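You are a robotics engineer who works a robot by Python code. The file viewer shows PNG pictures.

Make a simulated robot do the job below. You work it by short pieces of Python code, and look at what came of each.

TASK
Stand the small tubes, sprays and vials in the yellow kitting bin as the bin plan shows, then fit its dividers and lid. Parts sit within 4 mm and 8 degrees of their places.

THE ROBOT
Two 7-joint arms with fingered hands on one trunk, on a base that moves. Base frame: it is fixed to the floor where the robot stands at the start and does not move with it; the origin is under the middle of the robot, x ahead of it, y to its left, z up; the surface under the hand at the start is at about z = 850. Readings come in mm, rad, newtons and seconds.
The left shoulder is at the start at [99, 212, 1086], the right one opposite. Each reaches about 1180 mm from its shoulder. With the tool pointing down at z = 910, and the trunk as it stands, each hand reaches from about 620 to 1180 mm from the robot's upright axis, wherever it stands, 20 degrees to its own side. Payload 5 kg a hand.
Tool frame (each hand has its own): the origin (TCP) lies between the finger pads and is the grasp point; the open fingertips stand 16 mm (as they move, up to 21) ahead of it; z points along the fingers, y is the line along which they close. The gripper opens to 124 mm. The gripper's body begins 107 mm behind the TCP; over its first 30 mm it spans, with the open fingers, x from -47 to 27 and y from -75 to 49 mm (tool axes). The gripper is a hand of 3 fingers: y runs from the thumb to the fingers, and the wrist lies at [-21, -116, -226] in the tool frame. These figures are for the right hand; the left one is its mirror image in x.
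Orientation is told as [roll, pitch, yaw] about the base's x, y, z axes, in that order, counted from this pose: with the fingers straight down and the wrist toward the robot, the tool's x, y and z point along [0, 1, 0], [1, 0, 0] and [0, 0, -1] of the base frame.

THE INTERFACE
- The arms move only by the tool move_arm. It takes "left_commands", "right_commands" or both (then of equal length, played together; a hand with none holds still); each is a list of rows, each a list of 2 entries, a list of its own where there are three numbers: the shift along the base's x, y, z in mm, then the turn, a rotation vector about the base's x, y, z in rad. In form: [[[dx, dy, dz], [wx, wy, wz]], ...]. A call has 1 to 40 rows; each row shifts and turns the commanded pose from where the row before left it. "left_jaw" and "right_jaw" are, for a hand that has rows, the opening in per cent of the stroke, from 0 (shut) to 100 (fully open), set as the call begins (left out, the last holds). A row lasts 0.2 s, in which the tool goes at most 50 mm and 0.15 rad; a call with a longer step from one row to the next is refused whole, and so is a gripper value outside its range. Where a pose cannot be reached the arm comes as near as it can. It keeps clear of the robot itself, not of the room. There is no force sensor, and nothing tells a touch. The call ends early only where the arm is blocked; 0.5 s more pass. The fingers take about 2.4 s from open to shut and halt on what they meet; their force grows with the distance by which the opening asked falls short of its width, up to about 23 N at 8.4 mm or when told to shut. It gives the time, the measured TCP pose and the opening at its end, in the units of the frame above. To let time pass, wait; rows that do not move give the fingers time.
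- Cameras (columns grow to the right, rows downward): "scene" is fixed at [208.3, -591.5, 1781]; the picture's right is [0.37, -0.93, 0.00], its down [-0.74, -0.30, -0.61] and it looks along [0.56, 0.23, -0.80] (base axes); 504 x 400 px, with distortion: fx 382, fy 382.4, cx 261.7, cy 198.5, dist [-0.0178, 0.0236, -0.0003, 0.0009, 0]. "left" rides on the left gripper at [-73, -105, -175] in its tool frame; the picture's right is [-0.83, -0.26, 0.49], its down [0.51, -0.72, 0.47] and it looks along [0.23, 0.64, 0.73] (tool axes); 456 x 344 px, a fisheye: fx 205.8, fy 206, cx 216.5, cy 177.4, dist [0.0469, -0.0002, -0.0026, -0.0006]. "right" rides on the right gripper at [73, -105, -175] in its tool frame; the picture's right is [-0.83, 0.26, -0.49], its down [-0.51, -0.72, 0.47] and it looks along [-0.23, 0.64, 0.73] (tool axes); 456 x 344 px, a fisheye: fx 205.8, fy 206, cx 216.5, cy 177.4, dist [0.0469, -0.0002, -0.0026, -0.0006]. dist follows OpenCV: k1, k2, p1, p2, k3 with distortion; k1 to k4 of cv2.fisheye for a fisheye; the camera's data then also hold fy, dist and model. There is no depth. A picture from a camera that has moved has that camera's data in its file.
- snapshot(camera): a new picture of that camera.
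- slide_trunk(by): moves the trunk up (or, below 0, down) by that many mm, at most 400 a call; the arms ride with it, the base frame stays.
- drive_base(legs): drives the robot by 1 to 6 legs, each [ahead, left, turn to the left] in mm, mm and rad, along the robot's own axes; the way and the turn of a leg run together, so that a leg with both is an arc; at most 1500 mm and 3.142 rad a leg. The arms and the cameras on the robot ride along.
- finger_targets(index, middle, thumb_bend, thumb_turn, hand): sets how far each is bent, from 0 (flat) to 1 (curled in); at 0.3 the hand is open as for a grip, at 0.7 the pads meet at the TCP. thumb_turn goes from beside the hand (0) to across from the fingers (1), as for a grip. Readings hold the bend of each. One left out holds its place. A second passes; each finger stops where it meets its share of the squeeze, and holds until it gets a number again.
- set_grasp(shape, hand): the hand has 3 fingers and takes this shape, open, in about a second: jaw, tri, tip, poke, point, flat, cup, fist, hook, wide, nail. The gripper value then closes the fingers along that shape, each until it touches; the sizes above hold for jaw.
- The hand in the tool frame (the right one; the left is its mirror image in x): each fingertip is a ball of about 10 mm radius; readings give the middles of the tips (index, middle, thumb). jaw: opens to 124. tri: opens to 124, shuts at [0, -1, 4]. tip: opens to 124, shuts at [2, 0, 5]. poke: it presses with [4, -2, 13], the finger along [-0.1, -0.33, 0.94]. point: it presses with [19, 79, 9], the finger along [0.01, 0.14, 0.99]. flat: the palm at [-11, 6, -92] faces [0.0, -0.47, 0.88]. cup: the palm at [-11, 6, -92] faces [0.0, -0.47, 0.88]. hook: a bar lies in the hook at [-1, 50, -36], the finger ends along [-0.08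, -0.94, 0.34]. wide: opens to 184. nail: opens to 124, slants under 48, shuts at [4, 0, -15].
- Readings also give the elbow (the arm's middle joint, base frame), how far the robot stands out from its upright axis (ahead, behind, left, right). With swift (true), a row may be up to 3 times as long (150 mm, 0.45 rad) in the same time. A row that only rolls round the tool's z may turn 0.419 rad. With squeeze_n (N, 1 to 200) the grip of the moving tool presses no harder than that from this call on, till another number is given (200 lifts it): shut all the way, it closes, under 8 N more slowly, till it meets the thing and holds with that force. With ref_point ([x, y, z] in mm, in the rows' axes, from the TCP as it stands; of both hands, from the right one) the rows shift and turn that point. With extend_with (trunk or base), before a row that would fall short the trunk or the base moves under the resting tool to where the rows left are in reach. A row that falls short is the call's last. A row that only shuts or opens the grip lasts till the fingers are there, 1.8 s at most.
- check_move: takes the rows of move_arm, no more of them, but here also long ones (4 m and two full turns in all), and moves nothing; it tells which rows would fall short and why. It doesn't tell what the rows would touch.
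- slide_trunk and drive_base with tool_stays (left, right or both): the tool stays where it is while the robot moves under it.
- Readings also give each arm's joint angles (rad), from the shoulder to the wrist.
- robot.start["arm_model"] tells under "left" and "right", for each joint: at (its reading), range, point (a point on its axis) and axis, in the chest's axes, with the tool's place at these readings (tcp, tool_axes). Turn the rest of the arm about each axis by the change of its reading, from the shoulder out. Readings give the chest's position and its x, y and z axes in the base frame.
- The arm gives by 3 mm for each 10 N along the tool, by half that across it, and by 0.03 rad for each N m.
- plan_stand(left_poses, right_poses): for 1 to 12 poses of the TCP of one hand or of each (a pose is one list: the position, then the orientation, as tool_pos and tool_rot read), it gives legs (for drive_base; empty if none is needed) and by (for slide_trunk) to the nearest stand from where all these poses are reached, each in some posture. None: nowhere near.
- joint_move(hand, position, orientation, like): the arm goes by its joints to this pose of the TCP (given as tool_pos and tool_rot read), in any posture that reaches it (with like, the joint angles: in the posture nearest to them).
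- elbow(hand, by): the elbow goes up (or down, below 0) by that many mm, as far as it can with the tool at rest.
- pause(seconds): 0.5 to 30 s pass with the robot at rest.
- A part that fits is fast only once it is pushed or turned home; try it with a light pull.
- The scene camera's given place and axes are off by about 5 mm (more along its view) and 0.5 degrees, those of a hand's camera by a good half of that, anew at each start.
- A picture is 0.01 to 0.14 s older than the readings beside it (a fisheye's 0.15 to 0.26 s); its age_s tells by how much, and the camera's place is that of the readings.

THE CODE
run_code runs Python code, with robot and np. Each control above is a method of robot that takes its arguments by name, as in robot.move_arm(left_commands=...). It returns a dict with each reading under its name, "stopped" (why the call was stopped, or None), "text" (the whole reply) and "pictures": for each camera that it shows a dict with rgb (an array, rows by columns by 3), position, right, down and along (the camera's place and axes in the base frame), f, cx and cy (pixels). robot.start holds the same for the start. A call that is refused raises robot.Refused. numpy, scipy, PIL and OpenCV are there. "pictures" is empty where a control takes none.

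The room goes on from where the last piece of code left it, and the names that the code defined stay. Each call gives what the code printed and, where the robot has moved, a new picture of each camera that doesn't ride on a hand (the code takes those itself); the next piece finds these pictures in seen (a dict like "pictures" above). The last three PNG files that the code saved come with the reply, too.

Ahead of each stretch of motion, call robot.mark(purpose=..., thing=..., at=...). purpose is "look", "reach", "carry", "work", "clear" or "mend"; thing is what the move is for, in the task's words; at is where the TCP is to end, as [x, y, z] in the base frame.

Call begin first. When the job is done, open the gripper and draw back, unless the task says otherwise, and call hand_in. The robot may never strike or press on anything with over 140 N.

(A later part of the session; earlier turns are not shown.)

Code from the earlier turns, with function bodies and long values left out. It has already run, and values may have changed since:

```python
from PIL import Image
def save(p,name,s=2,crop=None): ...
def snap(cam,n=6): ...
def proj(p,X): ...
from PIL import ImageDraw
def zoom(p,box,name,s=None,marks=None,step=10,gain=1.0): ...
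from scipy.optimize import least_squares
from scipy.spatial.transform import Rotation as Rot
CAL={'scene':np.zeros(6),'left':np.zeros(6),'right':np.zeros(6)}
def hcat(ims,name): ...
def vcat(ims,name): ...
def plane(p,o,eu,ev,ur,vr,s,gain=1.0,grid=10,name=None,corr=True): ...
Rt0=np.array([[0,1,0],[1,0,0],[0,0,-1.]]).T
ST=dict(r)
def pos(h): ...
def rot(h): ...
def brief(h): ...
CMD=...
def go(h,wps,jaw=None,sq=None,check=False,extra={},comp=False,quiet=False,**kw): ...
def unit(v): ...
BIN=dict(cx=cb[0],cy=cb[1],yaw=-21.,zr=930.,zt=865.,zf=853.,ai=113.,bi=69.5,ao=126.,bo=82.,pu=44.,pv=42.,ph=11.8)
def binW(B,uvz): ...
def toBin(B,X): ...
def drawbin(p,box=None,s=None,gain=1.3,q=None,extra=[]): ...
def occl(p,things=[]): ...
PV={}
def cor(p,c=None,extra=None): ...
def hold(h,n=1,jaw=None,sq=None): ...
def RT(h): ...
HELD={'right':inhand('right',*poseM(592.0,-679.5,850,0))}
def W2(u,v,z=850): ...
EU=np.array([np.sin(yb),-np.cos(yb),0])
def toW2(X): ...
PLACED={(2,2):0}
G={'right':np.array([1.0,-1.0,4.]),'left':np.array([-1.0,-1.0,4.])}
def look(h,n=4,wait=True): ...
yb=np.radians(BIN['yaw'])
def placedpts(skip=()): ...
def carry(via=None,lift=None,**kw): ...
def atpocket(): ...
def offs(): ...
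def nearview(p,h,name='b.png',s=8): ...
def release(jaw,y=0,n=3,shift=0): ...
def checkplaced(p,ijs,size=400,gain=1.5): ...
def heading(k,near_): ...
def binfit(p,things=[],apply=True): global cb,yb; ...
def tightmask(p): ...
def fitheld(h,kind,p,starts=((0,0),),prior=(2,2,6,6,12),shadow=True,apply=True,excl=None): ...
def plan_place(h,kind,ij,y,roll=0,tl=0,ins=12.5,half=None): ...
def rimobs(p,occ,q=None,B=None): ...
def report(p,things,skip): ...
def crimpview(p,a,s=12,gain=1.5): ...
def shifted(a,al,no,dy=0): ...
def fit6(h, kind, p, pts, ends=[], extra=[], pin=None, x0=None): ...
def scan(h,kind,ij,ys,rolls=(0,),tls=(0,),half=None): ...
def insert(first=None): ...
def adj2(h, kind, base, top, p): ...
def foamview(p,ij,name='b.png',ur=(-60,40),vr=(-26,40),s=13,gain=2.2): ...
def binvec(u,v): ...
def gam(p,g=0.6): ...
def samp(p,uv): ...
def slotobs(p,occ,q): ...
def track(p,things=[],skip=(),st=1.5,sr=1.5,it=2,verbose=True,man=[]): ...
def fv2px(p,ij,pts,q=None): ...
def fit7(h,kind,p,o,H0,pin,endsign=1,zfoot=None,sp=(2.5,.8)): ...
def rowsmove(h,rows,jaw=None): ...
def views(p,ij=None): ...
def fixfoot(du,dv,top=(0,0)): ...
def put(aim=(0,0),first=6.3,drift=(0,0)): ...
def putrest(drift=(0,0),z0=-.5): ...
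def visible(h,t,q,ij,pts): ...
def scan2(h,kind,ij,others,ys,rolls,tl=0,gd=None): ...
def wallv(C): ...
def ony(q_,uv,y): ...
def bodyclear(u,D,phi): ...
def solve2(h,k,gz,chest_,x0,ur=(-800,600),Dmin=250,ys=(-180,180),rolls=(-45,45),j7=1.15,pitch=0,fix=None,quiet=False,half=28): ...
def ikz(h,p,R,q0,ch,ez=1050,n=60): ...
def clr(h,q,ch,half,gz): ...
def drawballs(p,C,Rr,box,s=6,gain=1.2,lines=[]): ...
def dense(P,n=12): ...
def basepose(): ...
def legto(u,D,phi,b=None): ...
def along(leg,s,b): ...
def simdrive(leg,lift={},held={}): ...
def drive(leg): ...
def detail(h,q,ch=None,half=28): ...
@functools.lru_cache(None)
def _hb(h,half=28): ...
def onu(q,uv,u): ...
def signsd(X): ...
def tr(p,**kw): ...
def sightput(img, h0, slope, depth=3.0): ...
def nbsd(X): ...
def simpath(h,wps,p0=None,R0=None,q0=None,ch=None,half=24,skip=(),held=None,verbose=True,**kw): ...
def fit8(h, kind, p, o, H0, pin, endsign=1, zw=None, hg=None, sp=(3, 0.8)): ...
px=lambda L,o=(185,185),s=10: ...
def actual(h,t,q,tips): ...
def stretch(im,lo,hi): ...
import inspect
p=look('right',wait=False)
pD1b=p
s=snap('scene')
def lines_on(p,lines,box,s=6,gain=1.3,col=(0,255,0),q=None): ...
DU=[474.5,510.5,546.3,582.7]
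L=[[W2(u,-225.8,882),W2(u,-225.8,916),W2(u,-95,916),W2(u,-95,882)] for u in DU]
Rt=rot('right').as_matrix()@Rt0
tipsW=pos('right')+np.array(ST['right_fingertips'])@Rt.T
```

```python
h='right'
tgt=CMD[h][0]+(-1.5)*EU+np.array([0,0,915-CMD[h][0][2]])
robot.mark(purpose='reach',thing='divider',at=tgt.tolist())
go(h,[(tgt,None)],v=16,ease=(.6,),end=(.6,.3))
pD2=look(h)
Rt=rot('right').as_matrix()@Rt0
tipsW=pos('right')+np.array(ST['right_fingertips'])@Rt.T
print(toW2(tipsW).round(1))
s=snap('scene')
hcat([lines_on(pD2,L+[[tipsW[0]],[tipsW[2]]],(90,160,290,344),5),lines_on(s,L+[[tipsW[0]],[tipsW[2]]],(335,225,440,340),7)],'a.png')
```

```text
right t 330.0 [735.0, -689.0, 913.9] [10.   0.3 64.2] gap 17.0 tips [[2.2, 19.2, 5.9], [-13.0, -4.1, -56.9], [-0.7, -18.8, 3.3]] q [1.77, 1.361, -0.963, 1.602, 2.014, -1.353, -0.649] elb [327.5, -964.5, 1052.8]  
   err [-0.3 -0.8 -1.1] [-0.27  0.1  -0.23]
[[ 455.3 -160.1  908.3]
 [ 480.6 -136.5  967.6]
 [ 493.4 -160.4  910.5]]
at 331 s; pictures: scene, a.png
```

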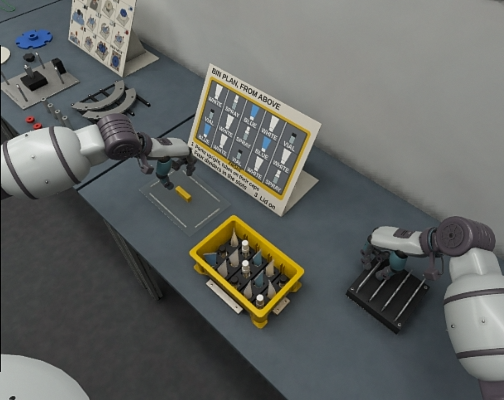

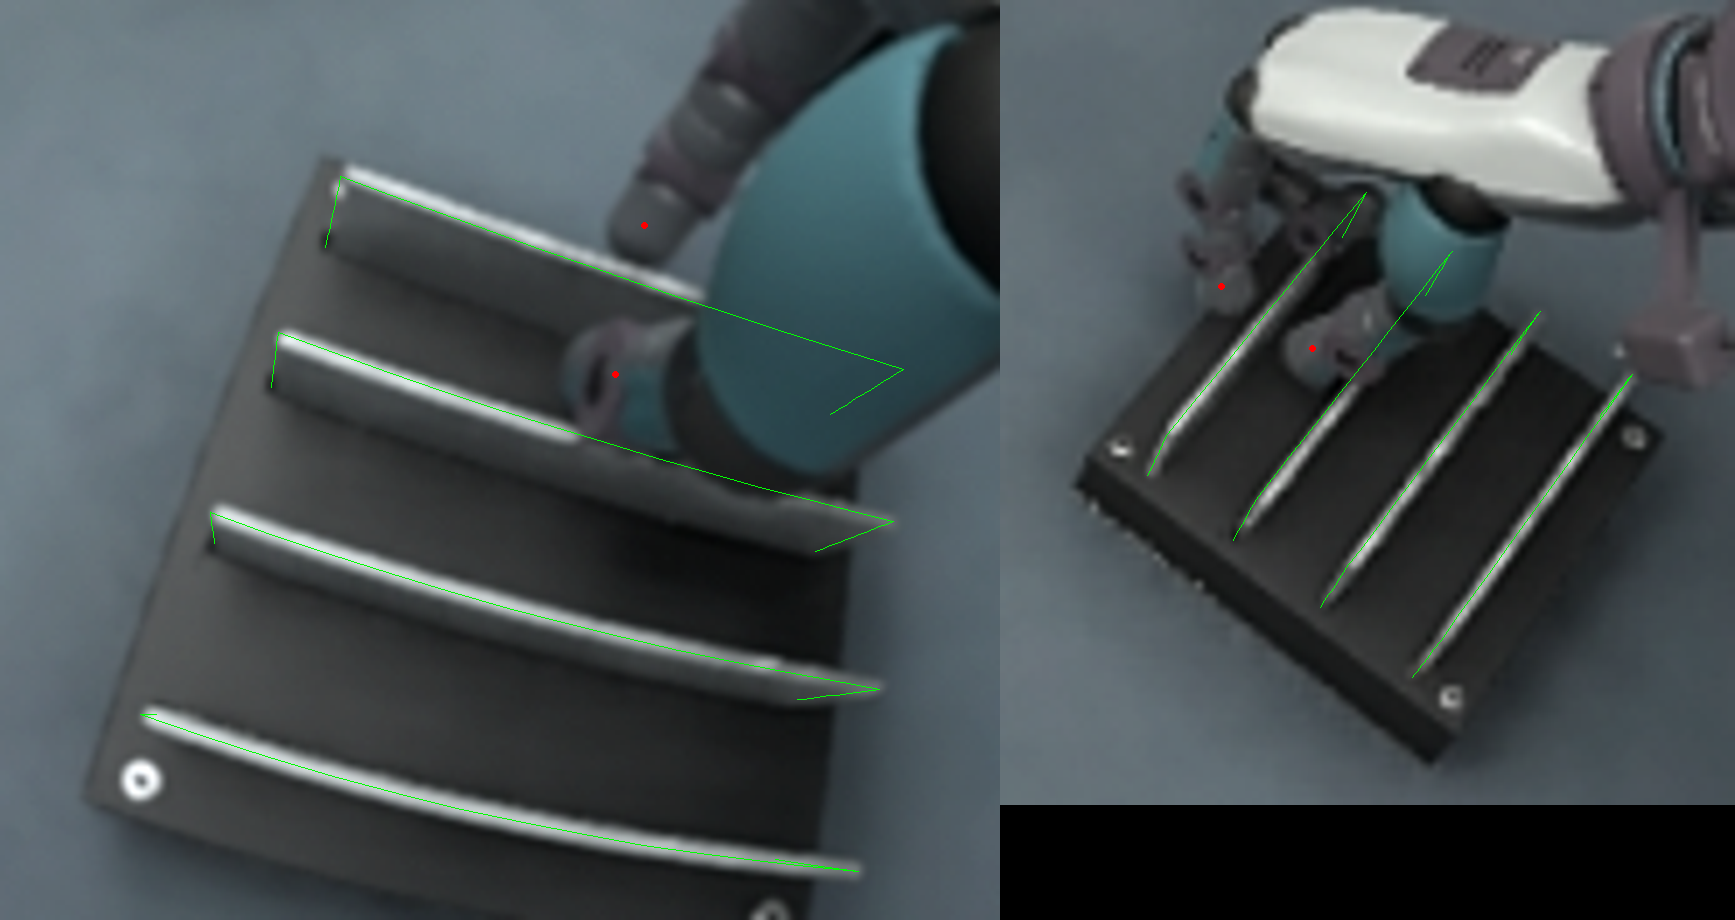

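```python
hold(h,1,jaw=0,sq=10)
pD3=look(h)
Rt=rot('right').as_matrix()@Rt0
tipsW=pos('right')+np.array(ST['right_fingertips'])@Rt.T
print(toW2(tipsW).round(1)); brief(h)
s=snap('scene')
hcat([lines_on(pD3,L+[[tipsW[0]],[tipsW[2]]],(90,160,290,344),5),lines_on(s,L+[[tipsW[0]],[tipsW[2]]],(335,225,440,340),7)],'a.png')
```

```text
right t 331.8 [735.2, -688.6, 913.7] [10.   0.2 64.2] gap 0.0 tips [[3.3, 7.1, 6.2], [-12.8, -5.6, -60.1], [0.4, -11.2, 3.0]] q [1.77, 1.361, -0.963, 1.602, 2.014, -1.351, -0.649] elb [328.9, -965.9, 1053.0]  
   err [-0.1 -0.4 -1.3]
[[ 464.9 -162.5  909.6]
 [ 478.6 -135.7  977.2]
 [ 483.5 -160.2  911.4]]
right t 332.3 [736.5, -686.4, 914.5] [10.   0.2 64.2] gap 0.0 tips [[3.9, 6.4, 5.6], [-12.0, -4.9, -65.8], [0.2, -11.9, 3.2]] q [1.77, 1.361, -0.962, 1.602, 2.014, -1.351, -0.648] elb [327.2, -963.4, 1050.1]
at 332 s; pictures: scene, a.png
```

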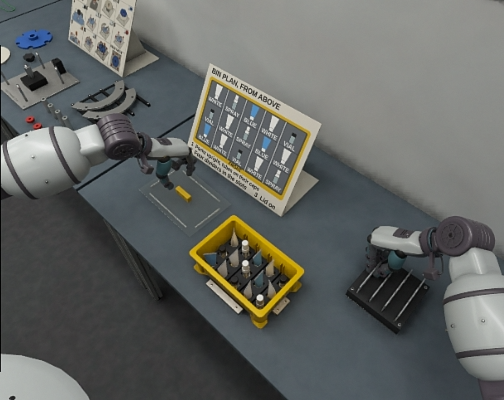

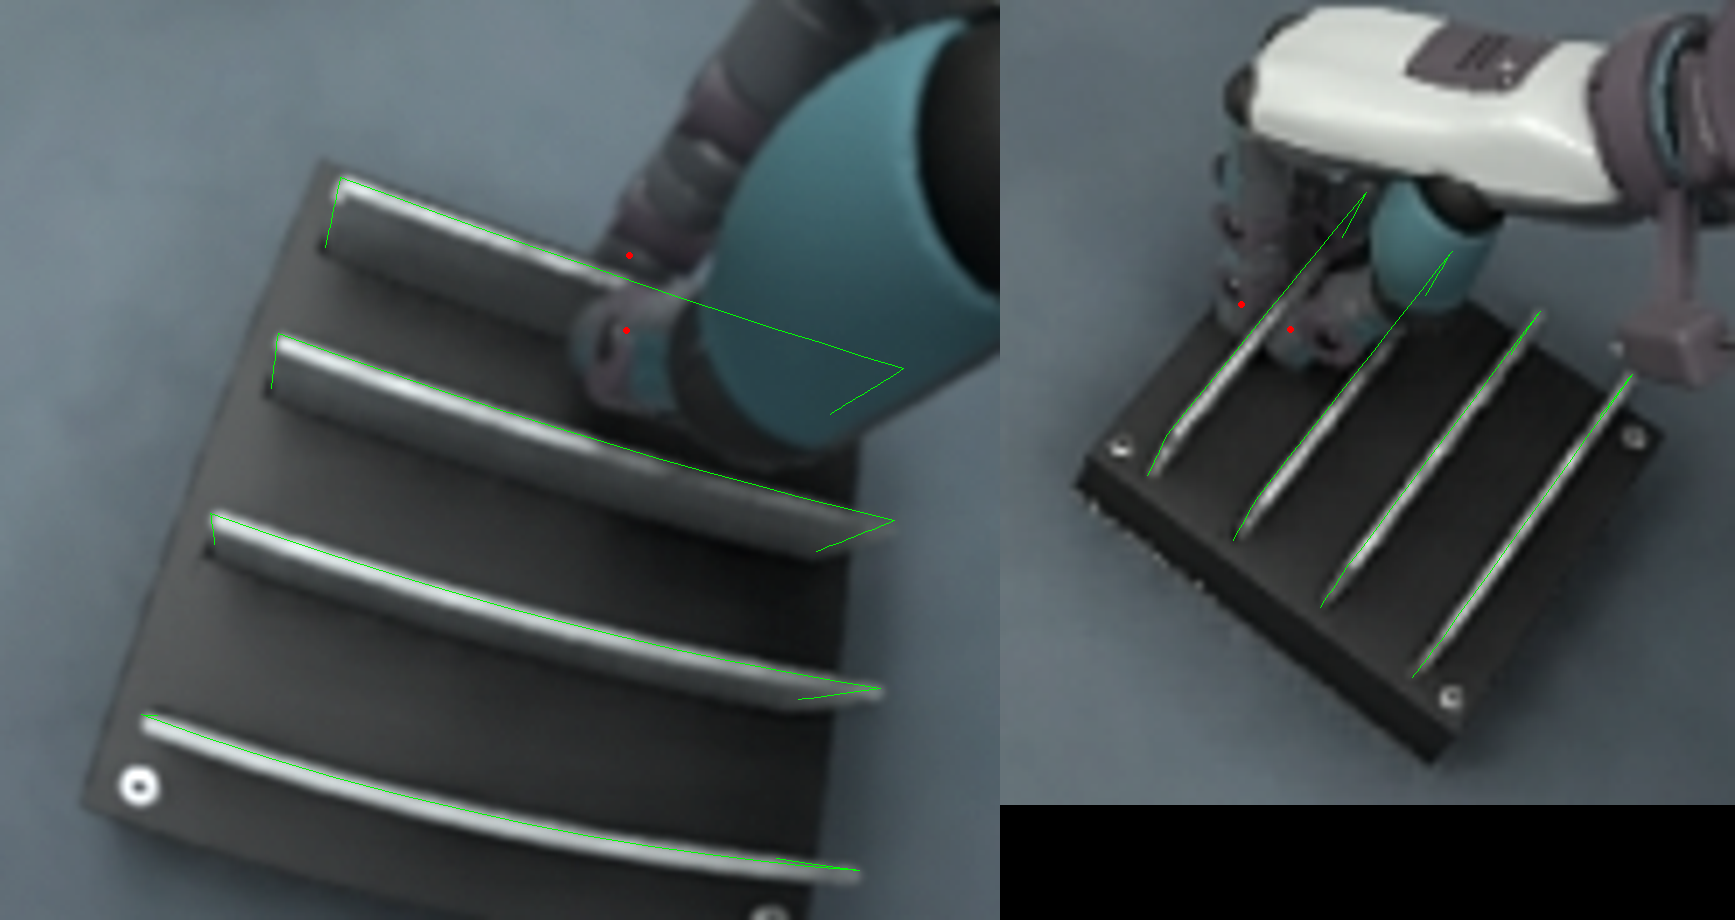

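```python
tgt=CMD[h][0]+np.array([0,0,85.])
robot.mark(purpose='carry',thing='divider',at=binW(BIN,[-66.3,0,935])[0].tolist())
go(h,[(tgt,None)],v=18,ease=(.3,.6),end=(.7,))
pD4=look(h); s4=snap('scene'); brief(h)
save(pD4,'a.png',3); zoom(s4,(335,190,460,330),'b.png',gain=1.3)
```

```text
right t 334.2 [735.4, -688.2, 999.8] [10.   0.3 64.2] gap 0.0 tips [[3.7, 5.7, 4.8], [-13.5, -3.1, -70.5], [0.2, -11.9, 3.2]] q [1.873, 1.318, -0.883, 1.566, 1.997, -1.51, -0.562] elb [347.4, -953.8, 1063.7]  
   err [ 0.1  0.  -0.2] [-0.27  0.1  -0.23]
right t 334.7 [735.2, -688.3, 999.8] [ 9.9  0.3 64.2] gap 0.0 tips [[3.7, 5.7, 4.8], [-13.5, -3.1, -70.5], [0.2, -11.9, 3.2]] q [1.873, 1.319, -0.883, 1.566, 1.998, -1.51, -0.562] elb [347.4, -953.8, 1063.7]
at 335 s; pictures: scene, a.png, b.png
```

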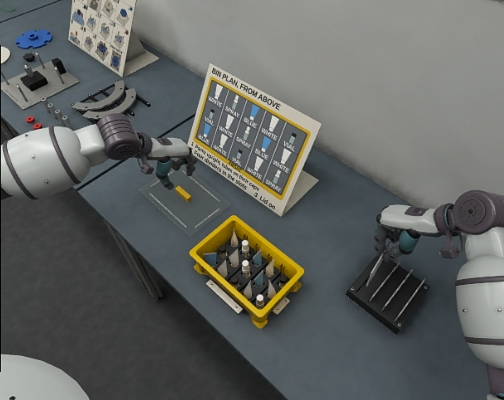

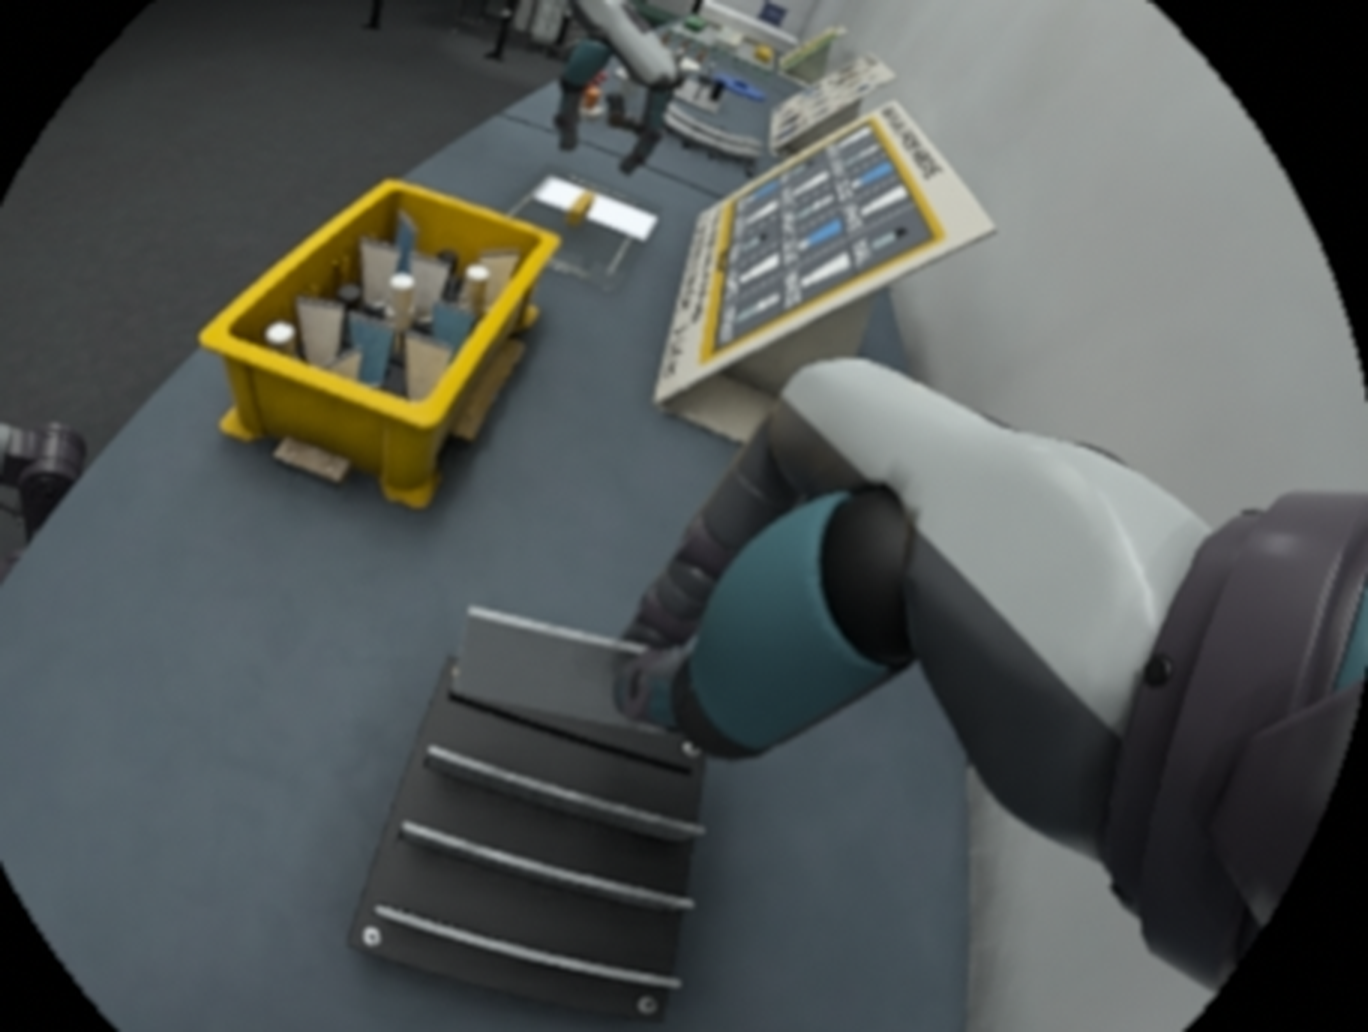

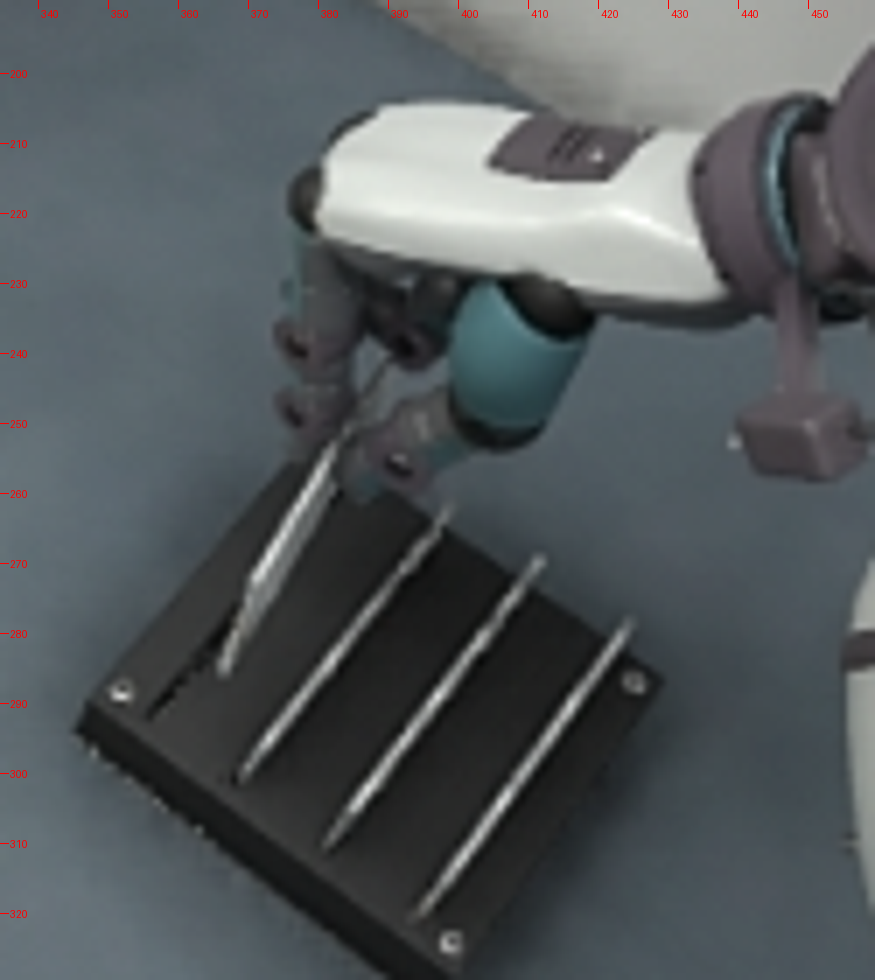

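```python
pD4=look(h,n=10,wait=False); s4=snap('scene',12)
zoom(pD4,(140,190,250,260),'a.png',gain=1.6,step=5); zoom(s4,(355,225,405,295),'b.png',gain=1.6,step=5)
```

```text
at 335 s; pictures: a.png, b.png
```

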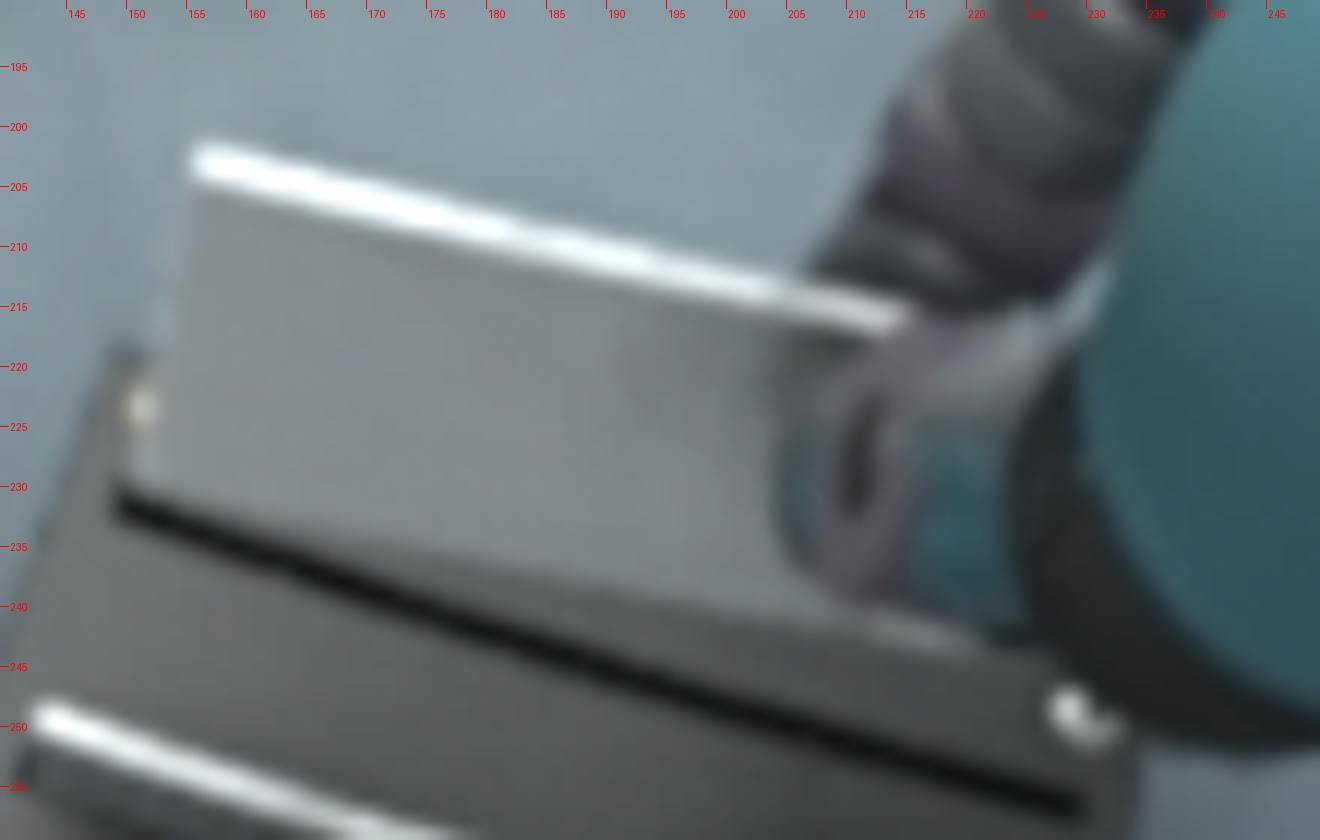

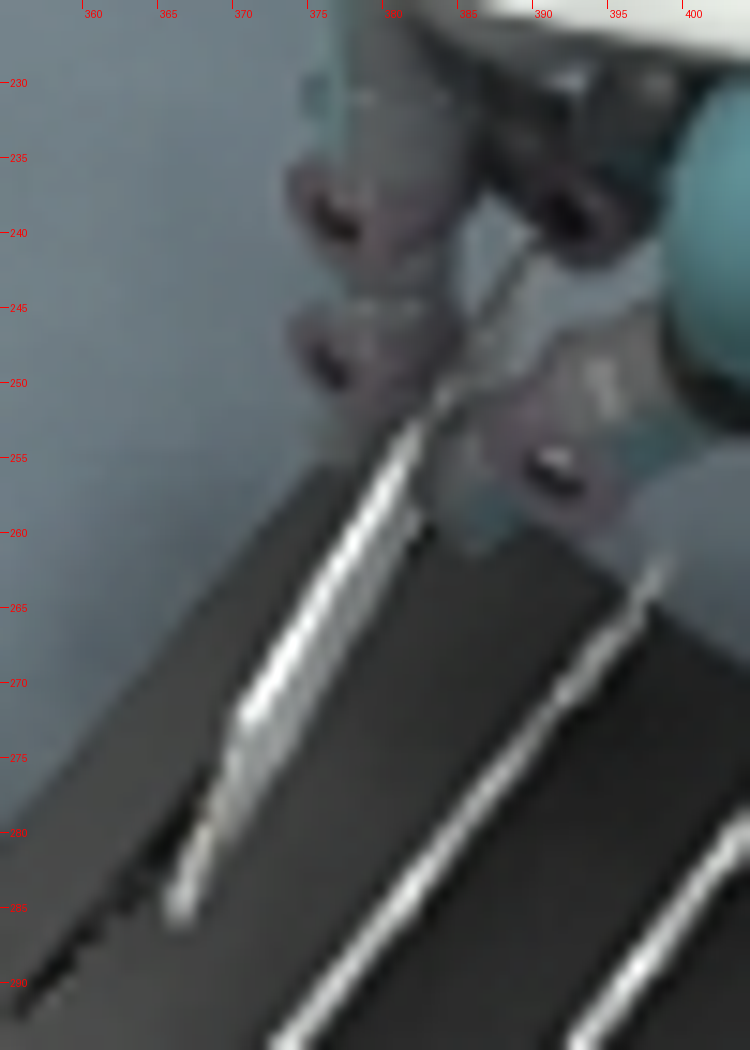

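```python
DL=130.5; DT=3.0; DH=62.
def divR(yaw,tilt,swing): # columns: n(+u), a(+v), up ; yaw = heading of the long axis (deg)
    return (Rot.from_euler('z',yaw-90,degrees=True)*Rot.from_euler('yx',[tilt,swing],degrees=True)).as_matrix()
def divpts(R,t,P): return np.atleast_2d(P)@R.T+t
def divlines(R,t,H=None,side=1):
    H=H or DH; l=DL/2; n=side*DT/2
    return [divpts(R,t,[[n,-l,0],[n,l,0],[n,l,-H],[n,-l,-H],[n,-l,0]]),divpts(R,t,[[n,-l,0],[-n,-l,0],[-n,l,0],[n,l,0]])]
def linedist(q,A,B,uv):
    # pixel distance of uv from the image of the 3D line AB
    t=np.linspace(-.2,1.2,60)[:,None]; U=proj(q,A+(B-A)*t); i=np.argmin(np.linalg.norm((U[:-1]+U[1:])/2-uv,axis=1)); d=unit(U[i+1]-U[i]); e=np.array(uv)-U[i]
    return e[0]*d[1]-e[1]*d[0]
def divfit(obs,x0,pinch=None,fitH=True,pri=None):
    def f(x):
        R=divR(*x[3:6]); t=x[:3]; H=x[6]; l=DL/2; r=[]
        for q,kind,uv,sg in obs:
            side=np.sign((q['position']-t)@R[:,0]); n=side*DT/2
            D={'top':([0,-l,0],[0,l,0]),'bot':([n,-l,-H],[n,l,-H]),'front':([0,-l,0],[0,-l,-H]),'back':([0,l,0],[0,l,-H])}
            Pn={'tf':[0,-l,0],'tb':[0,l,0],'bf':[0,-l,-H],'bb':[0,l,-H]}
            if kind in D:
                A,B=divpts(R,t,D[kind]); r.append(linedist(q,A,B,uv)/sg)
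            else: r+=list((proj(q,divpts(R,t,Pn[kind]))[0]-uv)/sg)
        if pinch is not None:
            d=(pinch[0]-t)@R; r+=list((d-pinch[1])/pinch[2])
        r.append((x[6]-DH)/(10 if fitH else .01))
        if pri is not None: r+=list(pri(x))
        return np.array(r)
    s=least_squares(f,x0,loss='soft_l1',x_scale=1); J=s.jac; sd=np.sqrt(np.diag(np.linalg.inv(J.T@J)))
    return s.x,sd,s.fun
def pinchW(h,p=None):
    tp=np.array(ST[h+'_fingertips']); m=(tp[0]+tp[2])/2
    if p is None: return CMD[h][0]+rot(h).as_matrix()@Rt0@m
    return p['tool'][0]+p['tool'][1].as_matrix()@Rt0@m
qh=cor(pD4); qs=cor(s4)
obs=[(qh,'tf',(155.6,202.8),.4),(qh,'top',(181.2,208.7),.3),(qh,'top',(212.8,216.2),.3),(qh,'front',(154.1,214.5),.5),(qh,'front',(152.8,222.8),.7),
(qh,'bot',(168.7,234.5),.5),(qh,'bot',(189.5,238.7),.4),(qh,'bot',(218.7,243.5),.4),
(qs,'tf',(370.7,272.6),.6),(qs,'top',(381.8,253.2),.4),(qs,'top',(389.8,241.2),.6),(qs,'bf',(366.4,286.2),.6),(qs,'bot',(374.5,273.8),.5),(qs,'bot',(382.5,259.5),.5)]
pw=pinchW(h,pD4); x0=np.r_[pw+[0,0,7],-14,0,0,62]
x,sd,res=divfit(obs,x0,pinch=(pw,np.array([0,0,-7.]),np.array([1,2,2.])))
print(x.round(2),sd.round(2),res.round(1)); print('pinch in div',(pw-x[:3])@divR(*x[3:6]))
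ln=divlines(divR(*x[3:6]),x[:3],x[6])
hcat([lines_on(pD4,ln,(140,190,250,260),9,1.5),lines_on(s4,ln,(355,225,405,295),11,1.5)],'a.png')
x2,sd2,res2=divfit([o for o in obs if o[0] is qh],x0,pinch=(pw,np.array([0,0,-7.]),np.array([1,2,2.])))
print(x2.round(2),sd2.round(2))
```

```text
[ 732.96 -690.25 1003.99  -13.73   -4.49    1.5    63.57] [0.41 0.57 1.21 0.62 0.95 1.02 2.36] [ 0.2  0.3  0.8 -1.   0.6  0.4 -0.3 -0.1  1.2 -0.6 -0.3  0.2 -1.   0.  -1.5 -0.8  0.  -0.6 -0.8 -0.3  0.2]
pinch in div [-0.59887687 -1.61161688 -7.52101044]
[ 732.94 -689.79 1003.15  -14.08   -4.62    2.1    63.36] [0.45 0.78 1.49 0.8  4.13 1.18 9.73]
at 335 s; pictures: a.png
```

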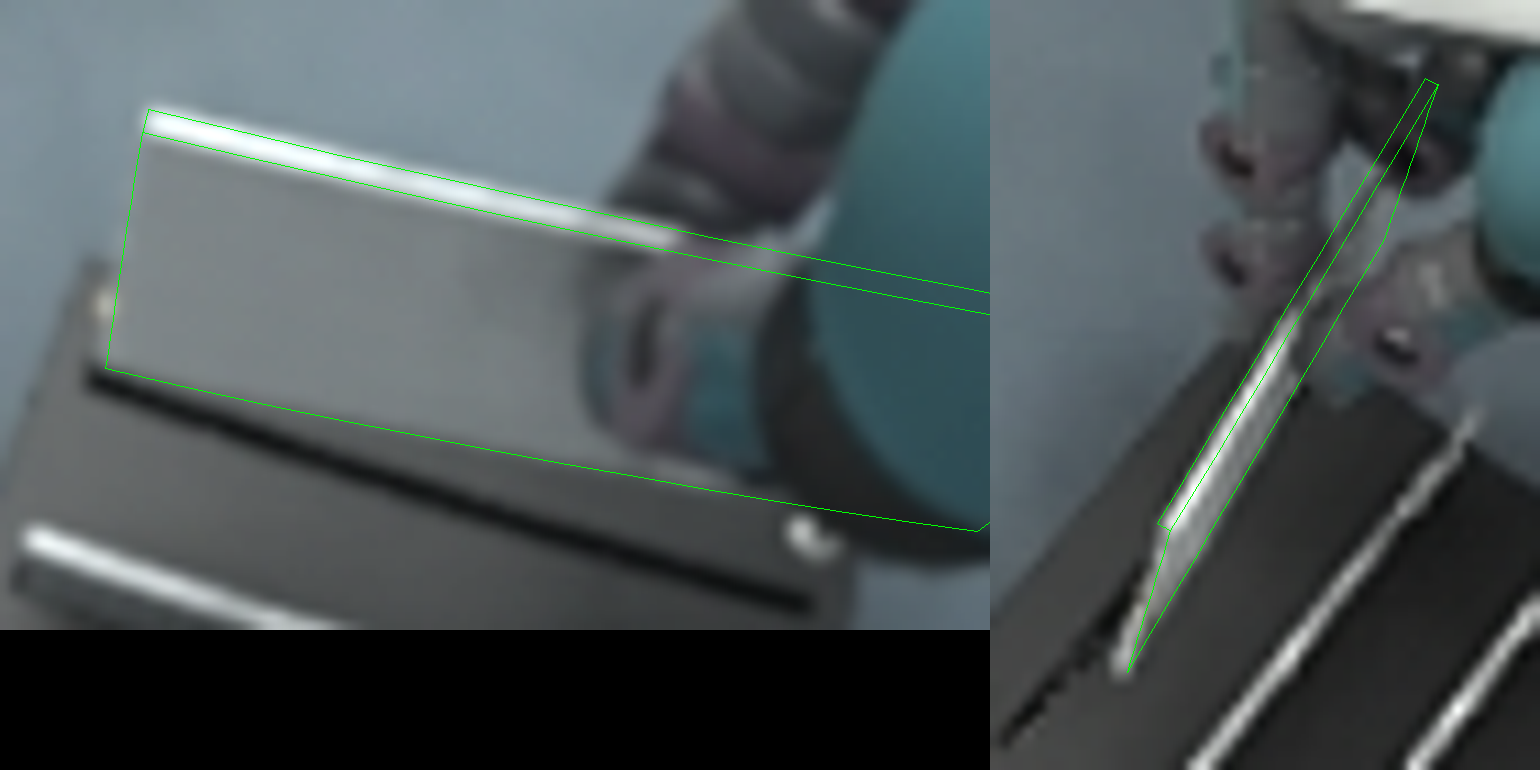

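```python
DH=63.5
def setdiv(p,x):
    global HD
    c,q=p['tool']; Rt=q.as_matrix()@Rt0; HD=(Rt.T@divR(*x[3:6]),Rt.T@(x[:3]-c))
def divnow(c,q):
    Rt=q.as_matrix()@Rt0; return Rt@HD[0],c+Rt@HD[1]
def divx(R,t):
    Rr=Rot.from_matrix(R); best=least_squares(lambda a:(Rot.from_matrix(divR(*a))*Rr.inv()).as_rotvec(),[BIN['yaw'],0,0]).x
    return np.r_[t,best,DH]
def slotu(k): return (k-1.5)*BIN['pu']
def divpose(k,zbot,du=0,dv=0):
    R=divR(BIN['yaw'],0,0); t=binW(BIN,[slotu(k)+du,dv,zbot+DH])[0]; Rt=R@HD[0].T
    return t-Rt@HD[1],Rot.from_matrix(Rt@Rt0.T)
setdiv(pD4,x)
binfit(s4,placedpts(),apply=False)
P,Q=divpose(0,937); print(P,Q.as_euler('xyz',degrees=True))
mid=(CMD[h][0]+P)/2; 
wps=[(CMD[h][0]*.8+P*.2+[0,0,18],None),(CMD[h][0]*.15+P*.85+[0,0,20],Q),(P,Q)]
simpath(h,wps+[divpose(0,870)],half=12)
go(h,wps+[divpose(0,870)],check=True);
```

```text
bin [ 624.1  -386.36  -20.59] moved (u,v) [0.01 0.08] 0 25
[ 649.82416818 -322.18243618  996.67057253] [12.24909693 -3.77191421 57.43523835]
{'sign': (196.0, 0.44), 'wall': (193.0, 0.0), 'bin': (16.0, 0.97), 'things': (71.0, 0.0), 'placed': (4.0, 0.97), 'nb': (907.0, 0.97), 'held': (99.0, 0.0), 'margin': (0.46, 0.97), '-err': (-0.0, 0.81)} q [ 1.86  0.99 -1.04  2.05  1.54 -1.13  0.29] cam (-25, 105) elb [ 461. -853. 1008.]
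12 every row is in reach
at 335 s; pictures: scene
```

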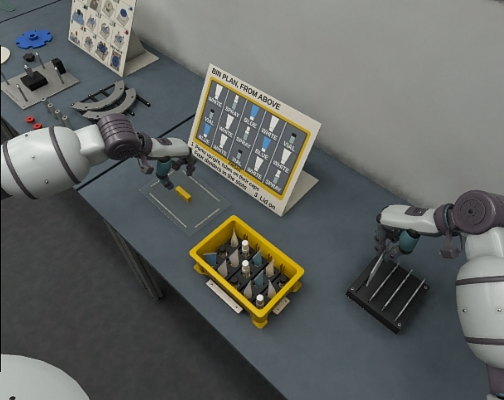

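```python
robot.mark(purpose='carry',thing='divider',at=divpose(0,870)[0].tolist())
wps=[(CMD[h][0]*.85+P*.15+[0,0,16],None),(CMD[h][0]*.12+P*.88+[0,0,16],Q),(P,Q)]
go(h,wps,v=38,ease=(.3,.6),end=(.7,.4,.2))
pE1=look(h,8); s5=snap('scene',10)
def slotlines(k):
    u=slotu(k); return [binW(BIN,[[u,-68,909],[u,-66,866.8],[u,66,866.8],[u,68,909]])]
R,t=divnow(*pE1['tool'])
ln=divlines(R,t)
save(pE1,'a.png',3)
hcat([lines_on(pE1,ln+slotlines(0),(130,170,280,290),6,1.5),lines_on(s5,ln+slotlines(0),(185,170,285,290),6,1.5)],'b.png')
```

```text
right t 337.7 [649.4, -322.9, 994.8] [12.1 -3.7 57.8] gap 0.0 tips [[4.0, 5.0, 4.9], [-13.5, -3.1, -70.5], [0.2, -11.9, 3.2]] q [2.0, 0.976, -1.049, 2.026, 1.634, -1.201, 0.302] elb [471.2, -846.3, 1044.5]  
   err [-0.4 -0.7 -1.9] [-0.09 -0.06  0.37]
at 338 s; pictures: scene, a.png, b.png
```

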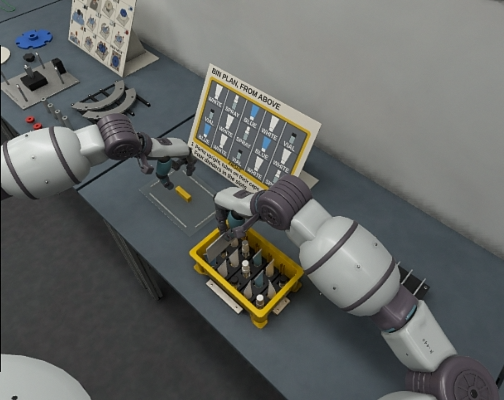

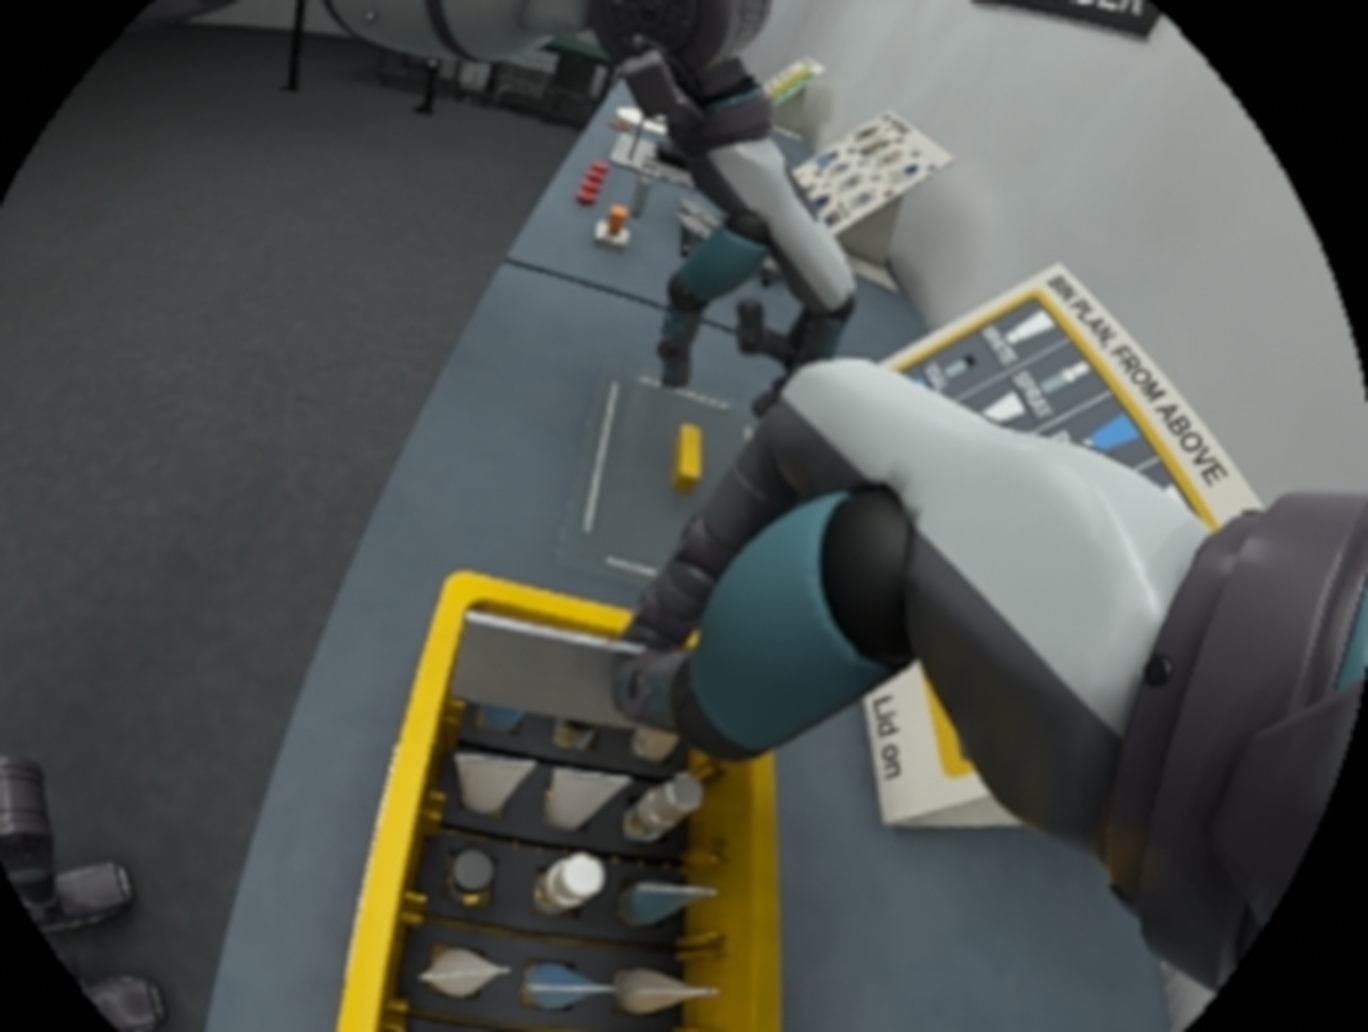

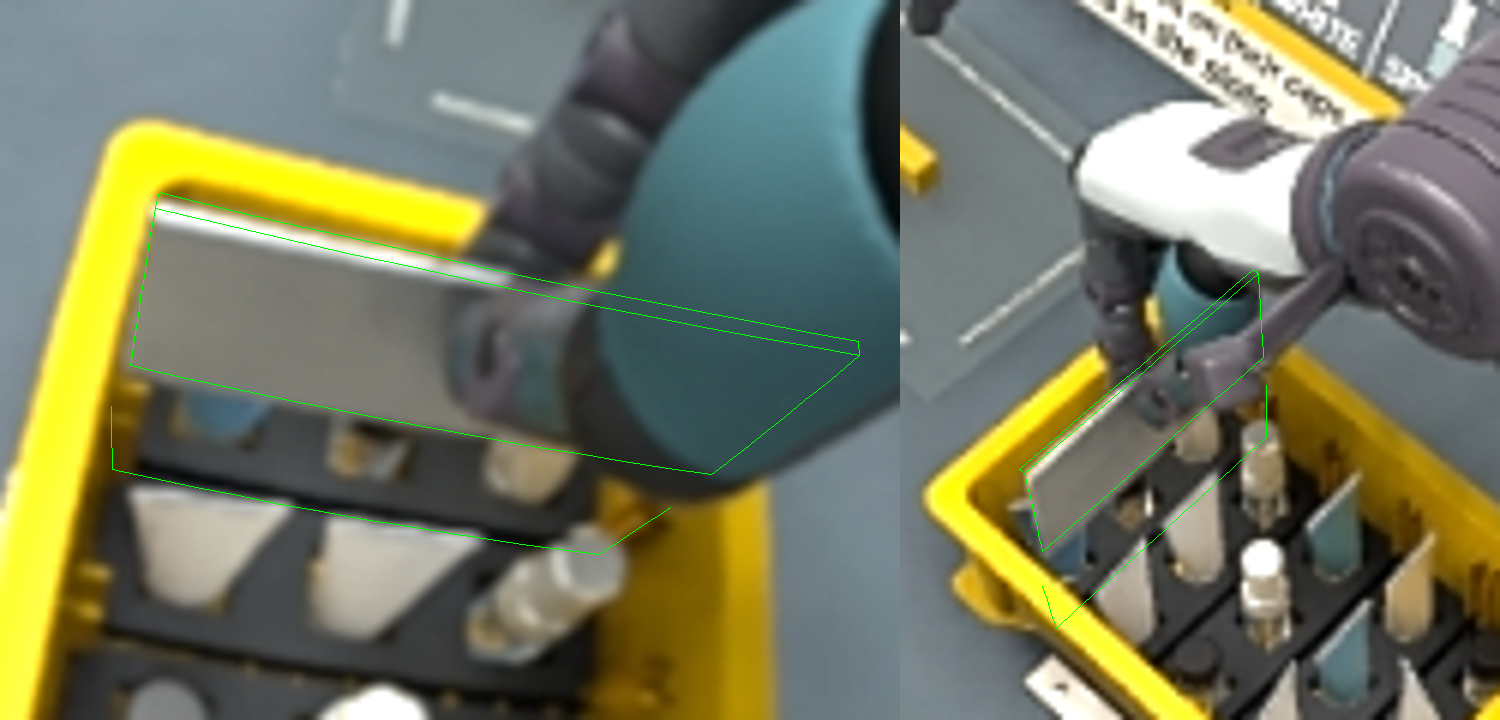

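```python
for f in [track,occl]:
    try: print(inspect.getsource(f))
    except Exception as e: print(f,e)
def divcloud(R,t): return np.vstack(divlines(R,t))
out=tr(pE1,things=placedpts()+[divcloud(R,t)],skip=list(PLACED))
print(out if not hasattr(out,'size') else '')
print(pE1['tool'][0],pE1['true'][0],np.degrees((pE1['true'][1]*pE1['tool'][1].inv()).as_rotvec()))
drawbin(pE1,box=(105,180,275,344),s=7,gain=1.8,extra=sum([slotlines(k) for k in range(4)],[])).save('a.png')
```

```text
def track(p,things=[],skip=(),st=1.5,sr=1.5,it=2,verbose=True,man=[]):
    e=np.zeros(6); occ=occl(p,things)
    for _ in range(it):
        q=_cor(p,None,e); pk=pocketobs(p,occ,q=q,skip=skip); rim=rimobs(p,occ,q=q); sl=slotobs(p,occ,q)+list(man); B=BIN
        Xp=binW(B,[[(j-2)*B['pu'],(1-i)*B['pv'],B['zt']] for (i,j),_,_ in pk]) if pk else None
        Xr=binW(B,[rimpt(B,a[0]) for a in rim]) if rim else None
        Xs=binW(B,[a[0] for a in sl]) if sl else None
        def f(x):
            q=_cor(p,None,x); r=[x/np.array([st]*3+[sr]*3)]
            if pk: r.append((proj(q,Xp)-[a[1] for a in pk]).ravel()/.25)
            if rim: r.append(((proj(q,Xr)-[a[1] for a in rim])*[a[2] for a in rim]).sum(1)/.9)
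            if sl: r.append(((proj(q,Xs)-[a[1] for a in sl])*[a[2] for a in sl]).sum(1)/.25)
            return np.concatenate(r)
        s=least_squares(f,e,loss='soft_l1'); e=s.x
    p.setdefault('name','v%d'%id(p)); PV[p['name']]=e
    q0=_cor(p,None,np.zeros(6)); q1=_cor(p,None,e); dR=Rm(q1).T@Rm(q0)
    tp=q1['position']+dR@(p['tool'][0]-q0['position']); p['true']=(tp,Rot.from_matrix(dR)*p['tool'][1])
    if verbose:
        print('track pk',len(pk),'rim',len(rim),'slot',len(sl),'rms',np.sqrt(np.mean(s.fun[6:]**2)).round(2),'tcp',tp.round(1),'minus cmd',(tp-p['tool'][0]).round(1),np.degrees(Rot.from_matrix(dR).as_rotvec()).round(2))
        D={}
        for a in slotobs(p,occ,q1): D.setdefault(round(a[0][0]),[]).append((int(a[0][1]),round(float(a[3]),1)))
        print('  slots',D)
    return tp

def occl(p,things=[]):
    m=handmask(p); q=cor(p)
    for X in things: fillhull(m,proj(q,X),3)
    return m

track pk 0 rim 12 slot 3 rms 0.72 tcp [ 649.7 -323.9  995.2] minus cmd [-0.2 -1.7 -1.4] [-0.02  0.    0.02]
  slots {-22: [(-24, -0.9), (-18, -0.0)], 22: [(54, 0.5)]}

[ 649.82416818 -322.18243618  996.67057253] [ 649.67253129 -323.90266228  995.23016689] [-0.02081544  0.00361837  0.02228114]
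at 338 s; pictures: a.png
```

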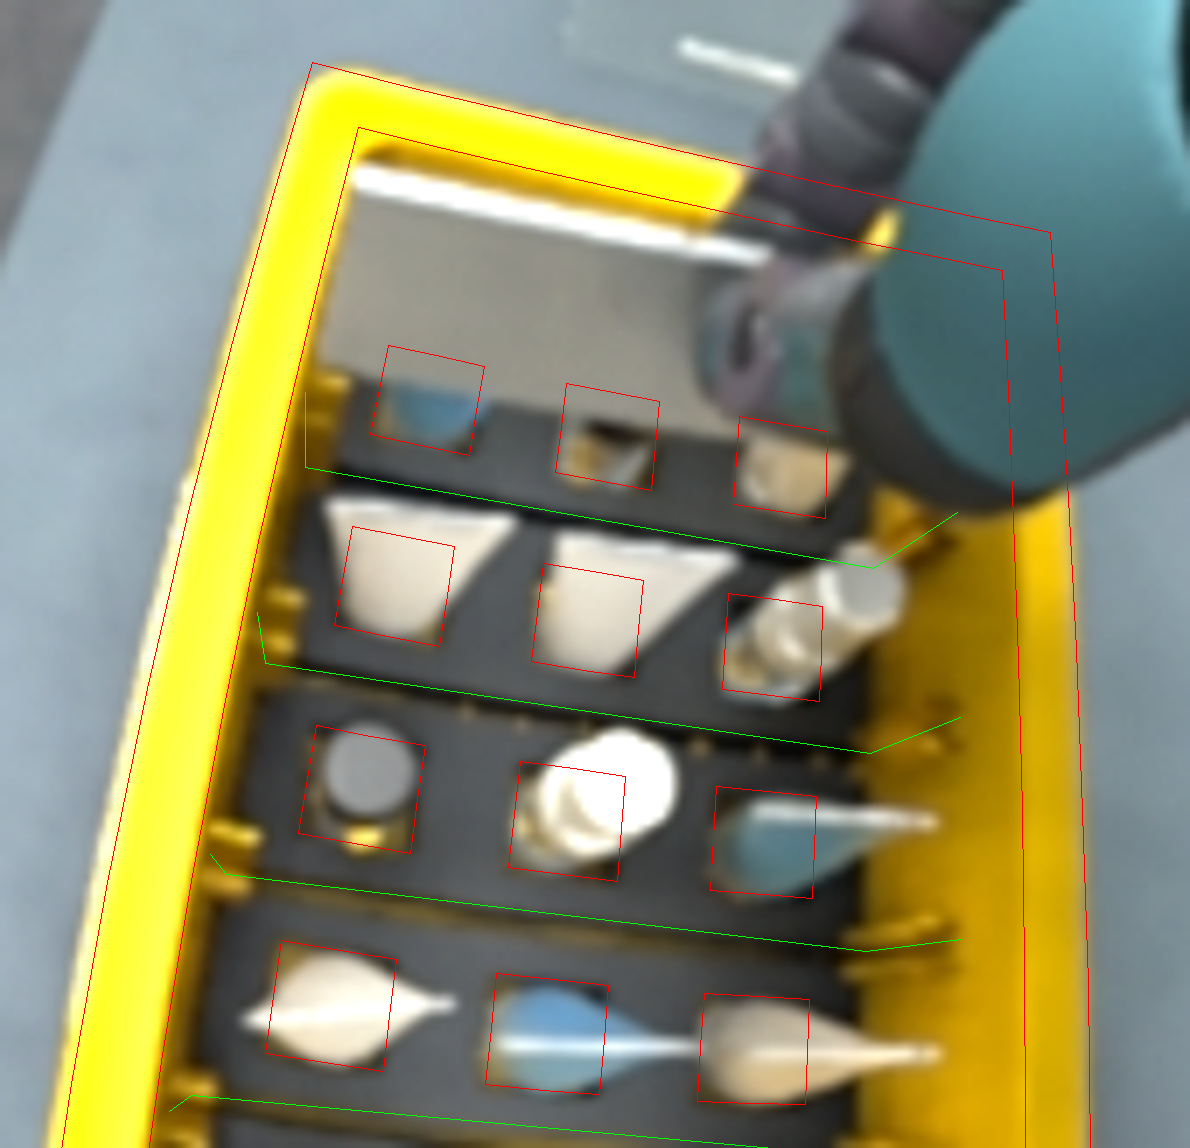

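```python
pE1=dict(look(h,16,wait=False),name=pE1['name'],true=pE1['true'])
c0=binW(BIN,[0,0,907])[0]; eu=np.r_[binW(BIN,[1,0,0])[0,:2]-binW(BIN,[0,0,0])[0,:2],0]; ev=np.r_[binW(BIN,[0,1,0])[0,:2]-binW(BIN,[0,0,0])[0,:2],0]
a=plane(gam(pE1,.7),c0,eu,ev,(-85,80),(-80,-50),9,1.4,grid=5); b=plane(gam(pE1,.7),c0,eu,ev,(-85,80),(45,85),9,1.6,grid=5)
vcat([b,a],'a.png')
print(toBin(BIN,cor(pE1)['position']))
zoom(gam(pE1,.8),(135,190,235,260),'b.png',gain=1.5,step=5)
zoom(gam(s5,.8),(195,205,255,275),'c.png',gain=1.3,step=5)
```

```text
[[  42.73360605  -57.47500169 1175.19324677]]
at 338 s; pictures: a.png, b.png, c.png
```

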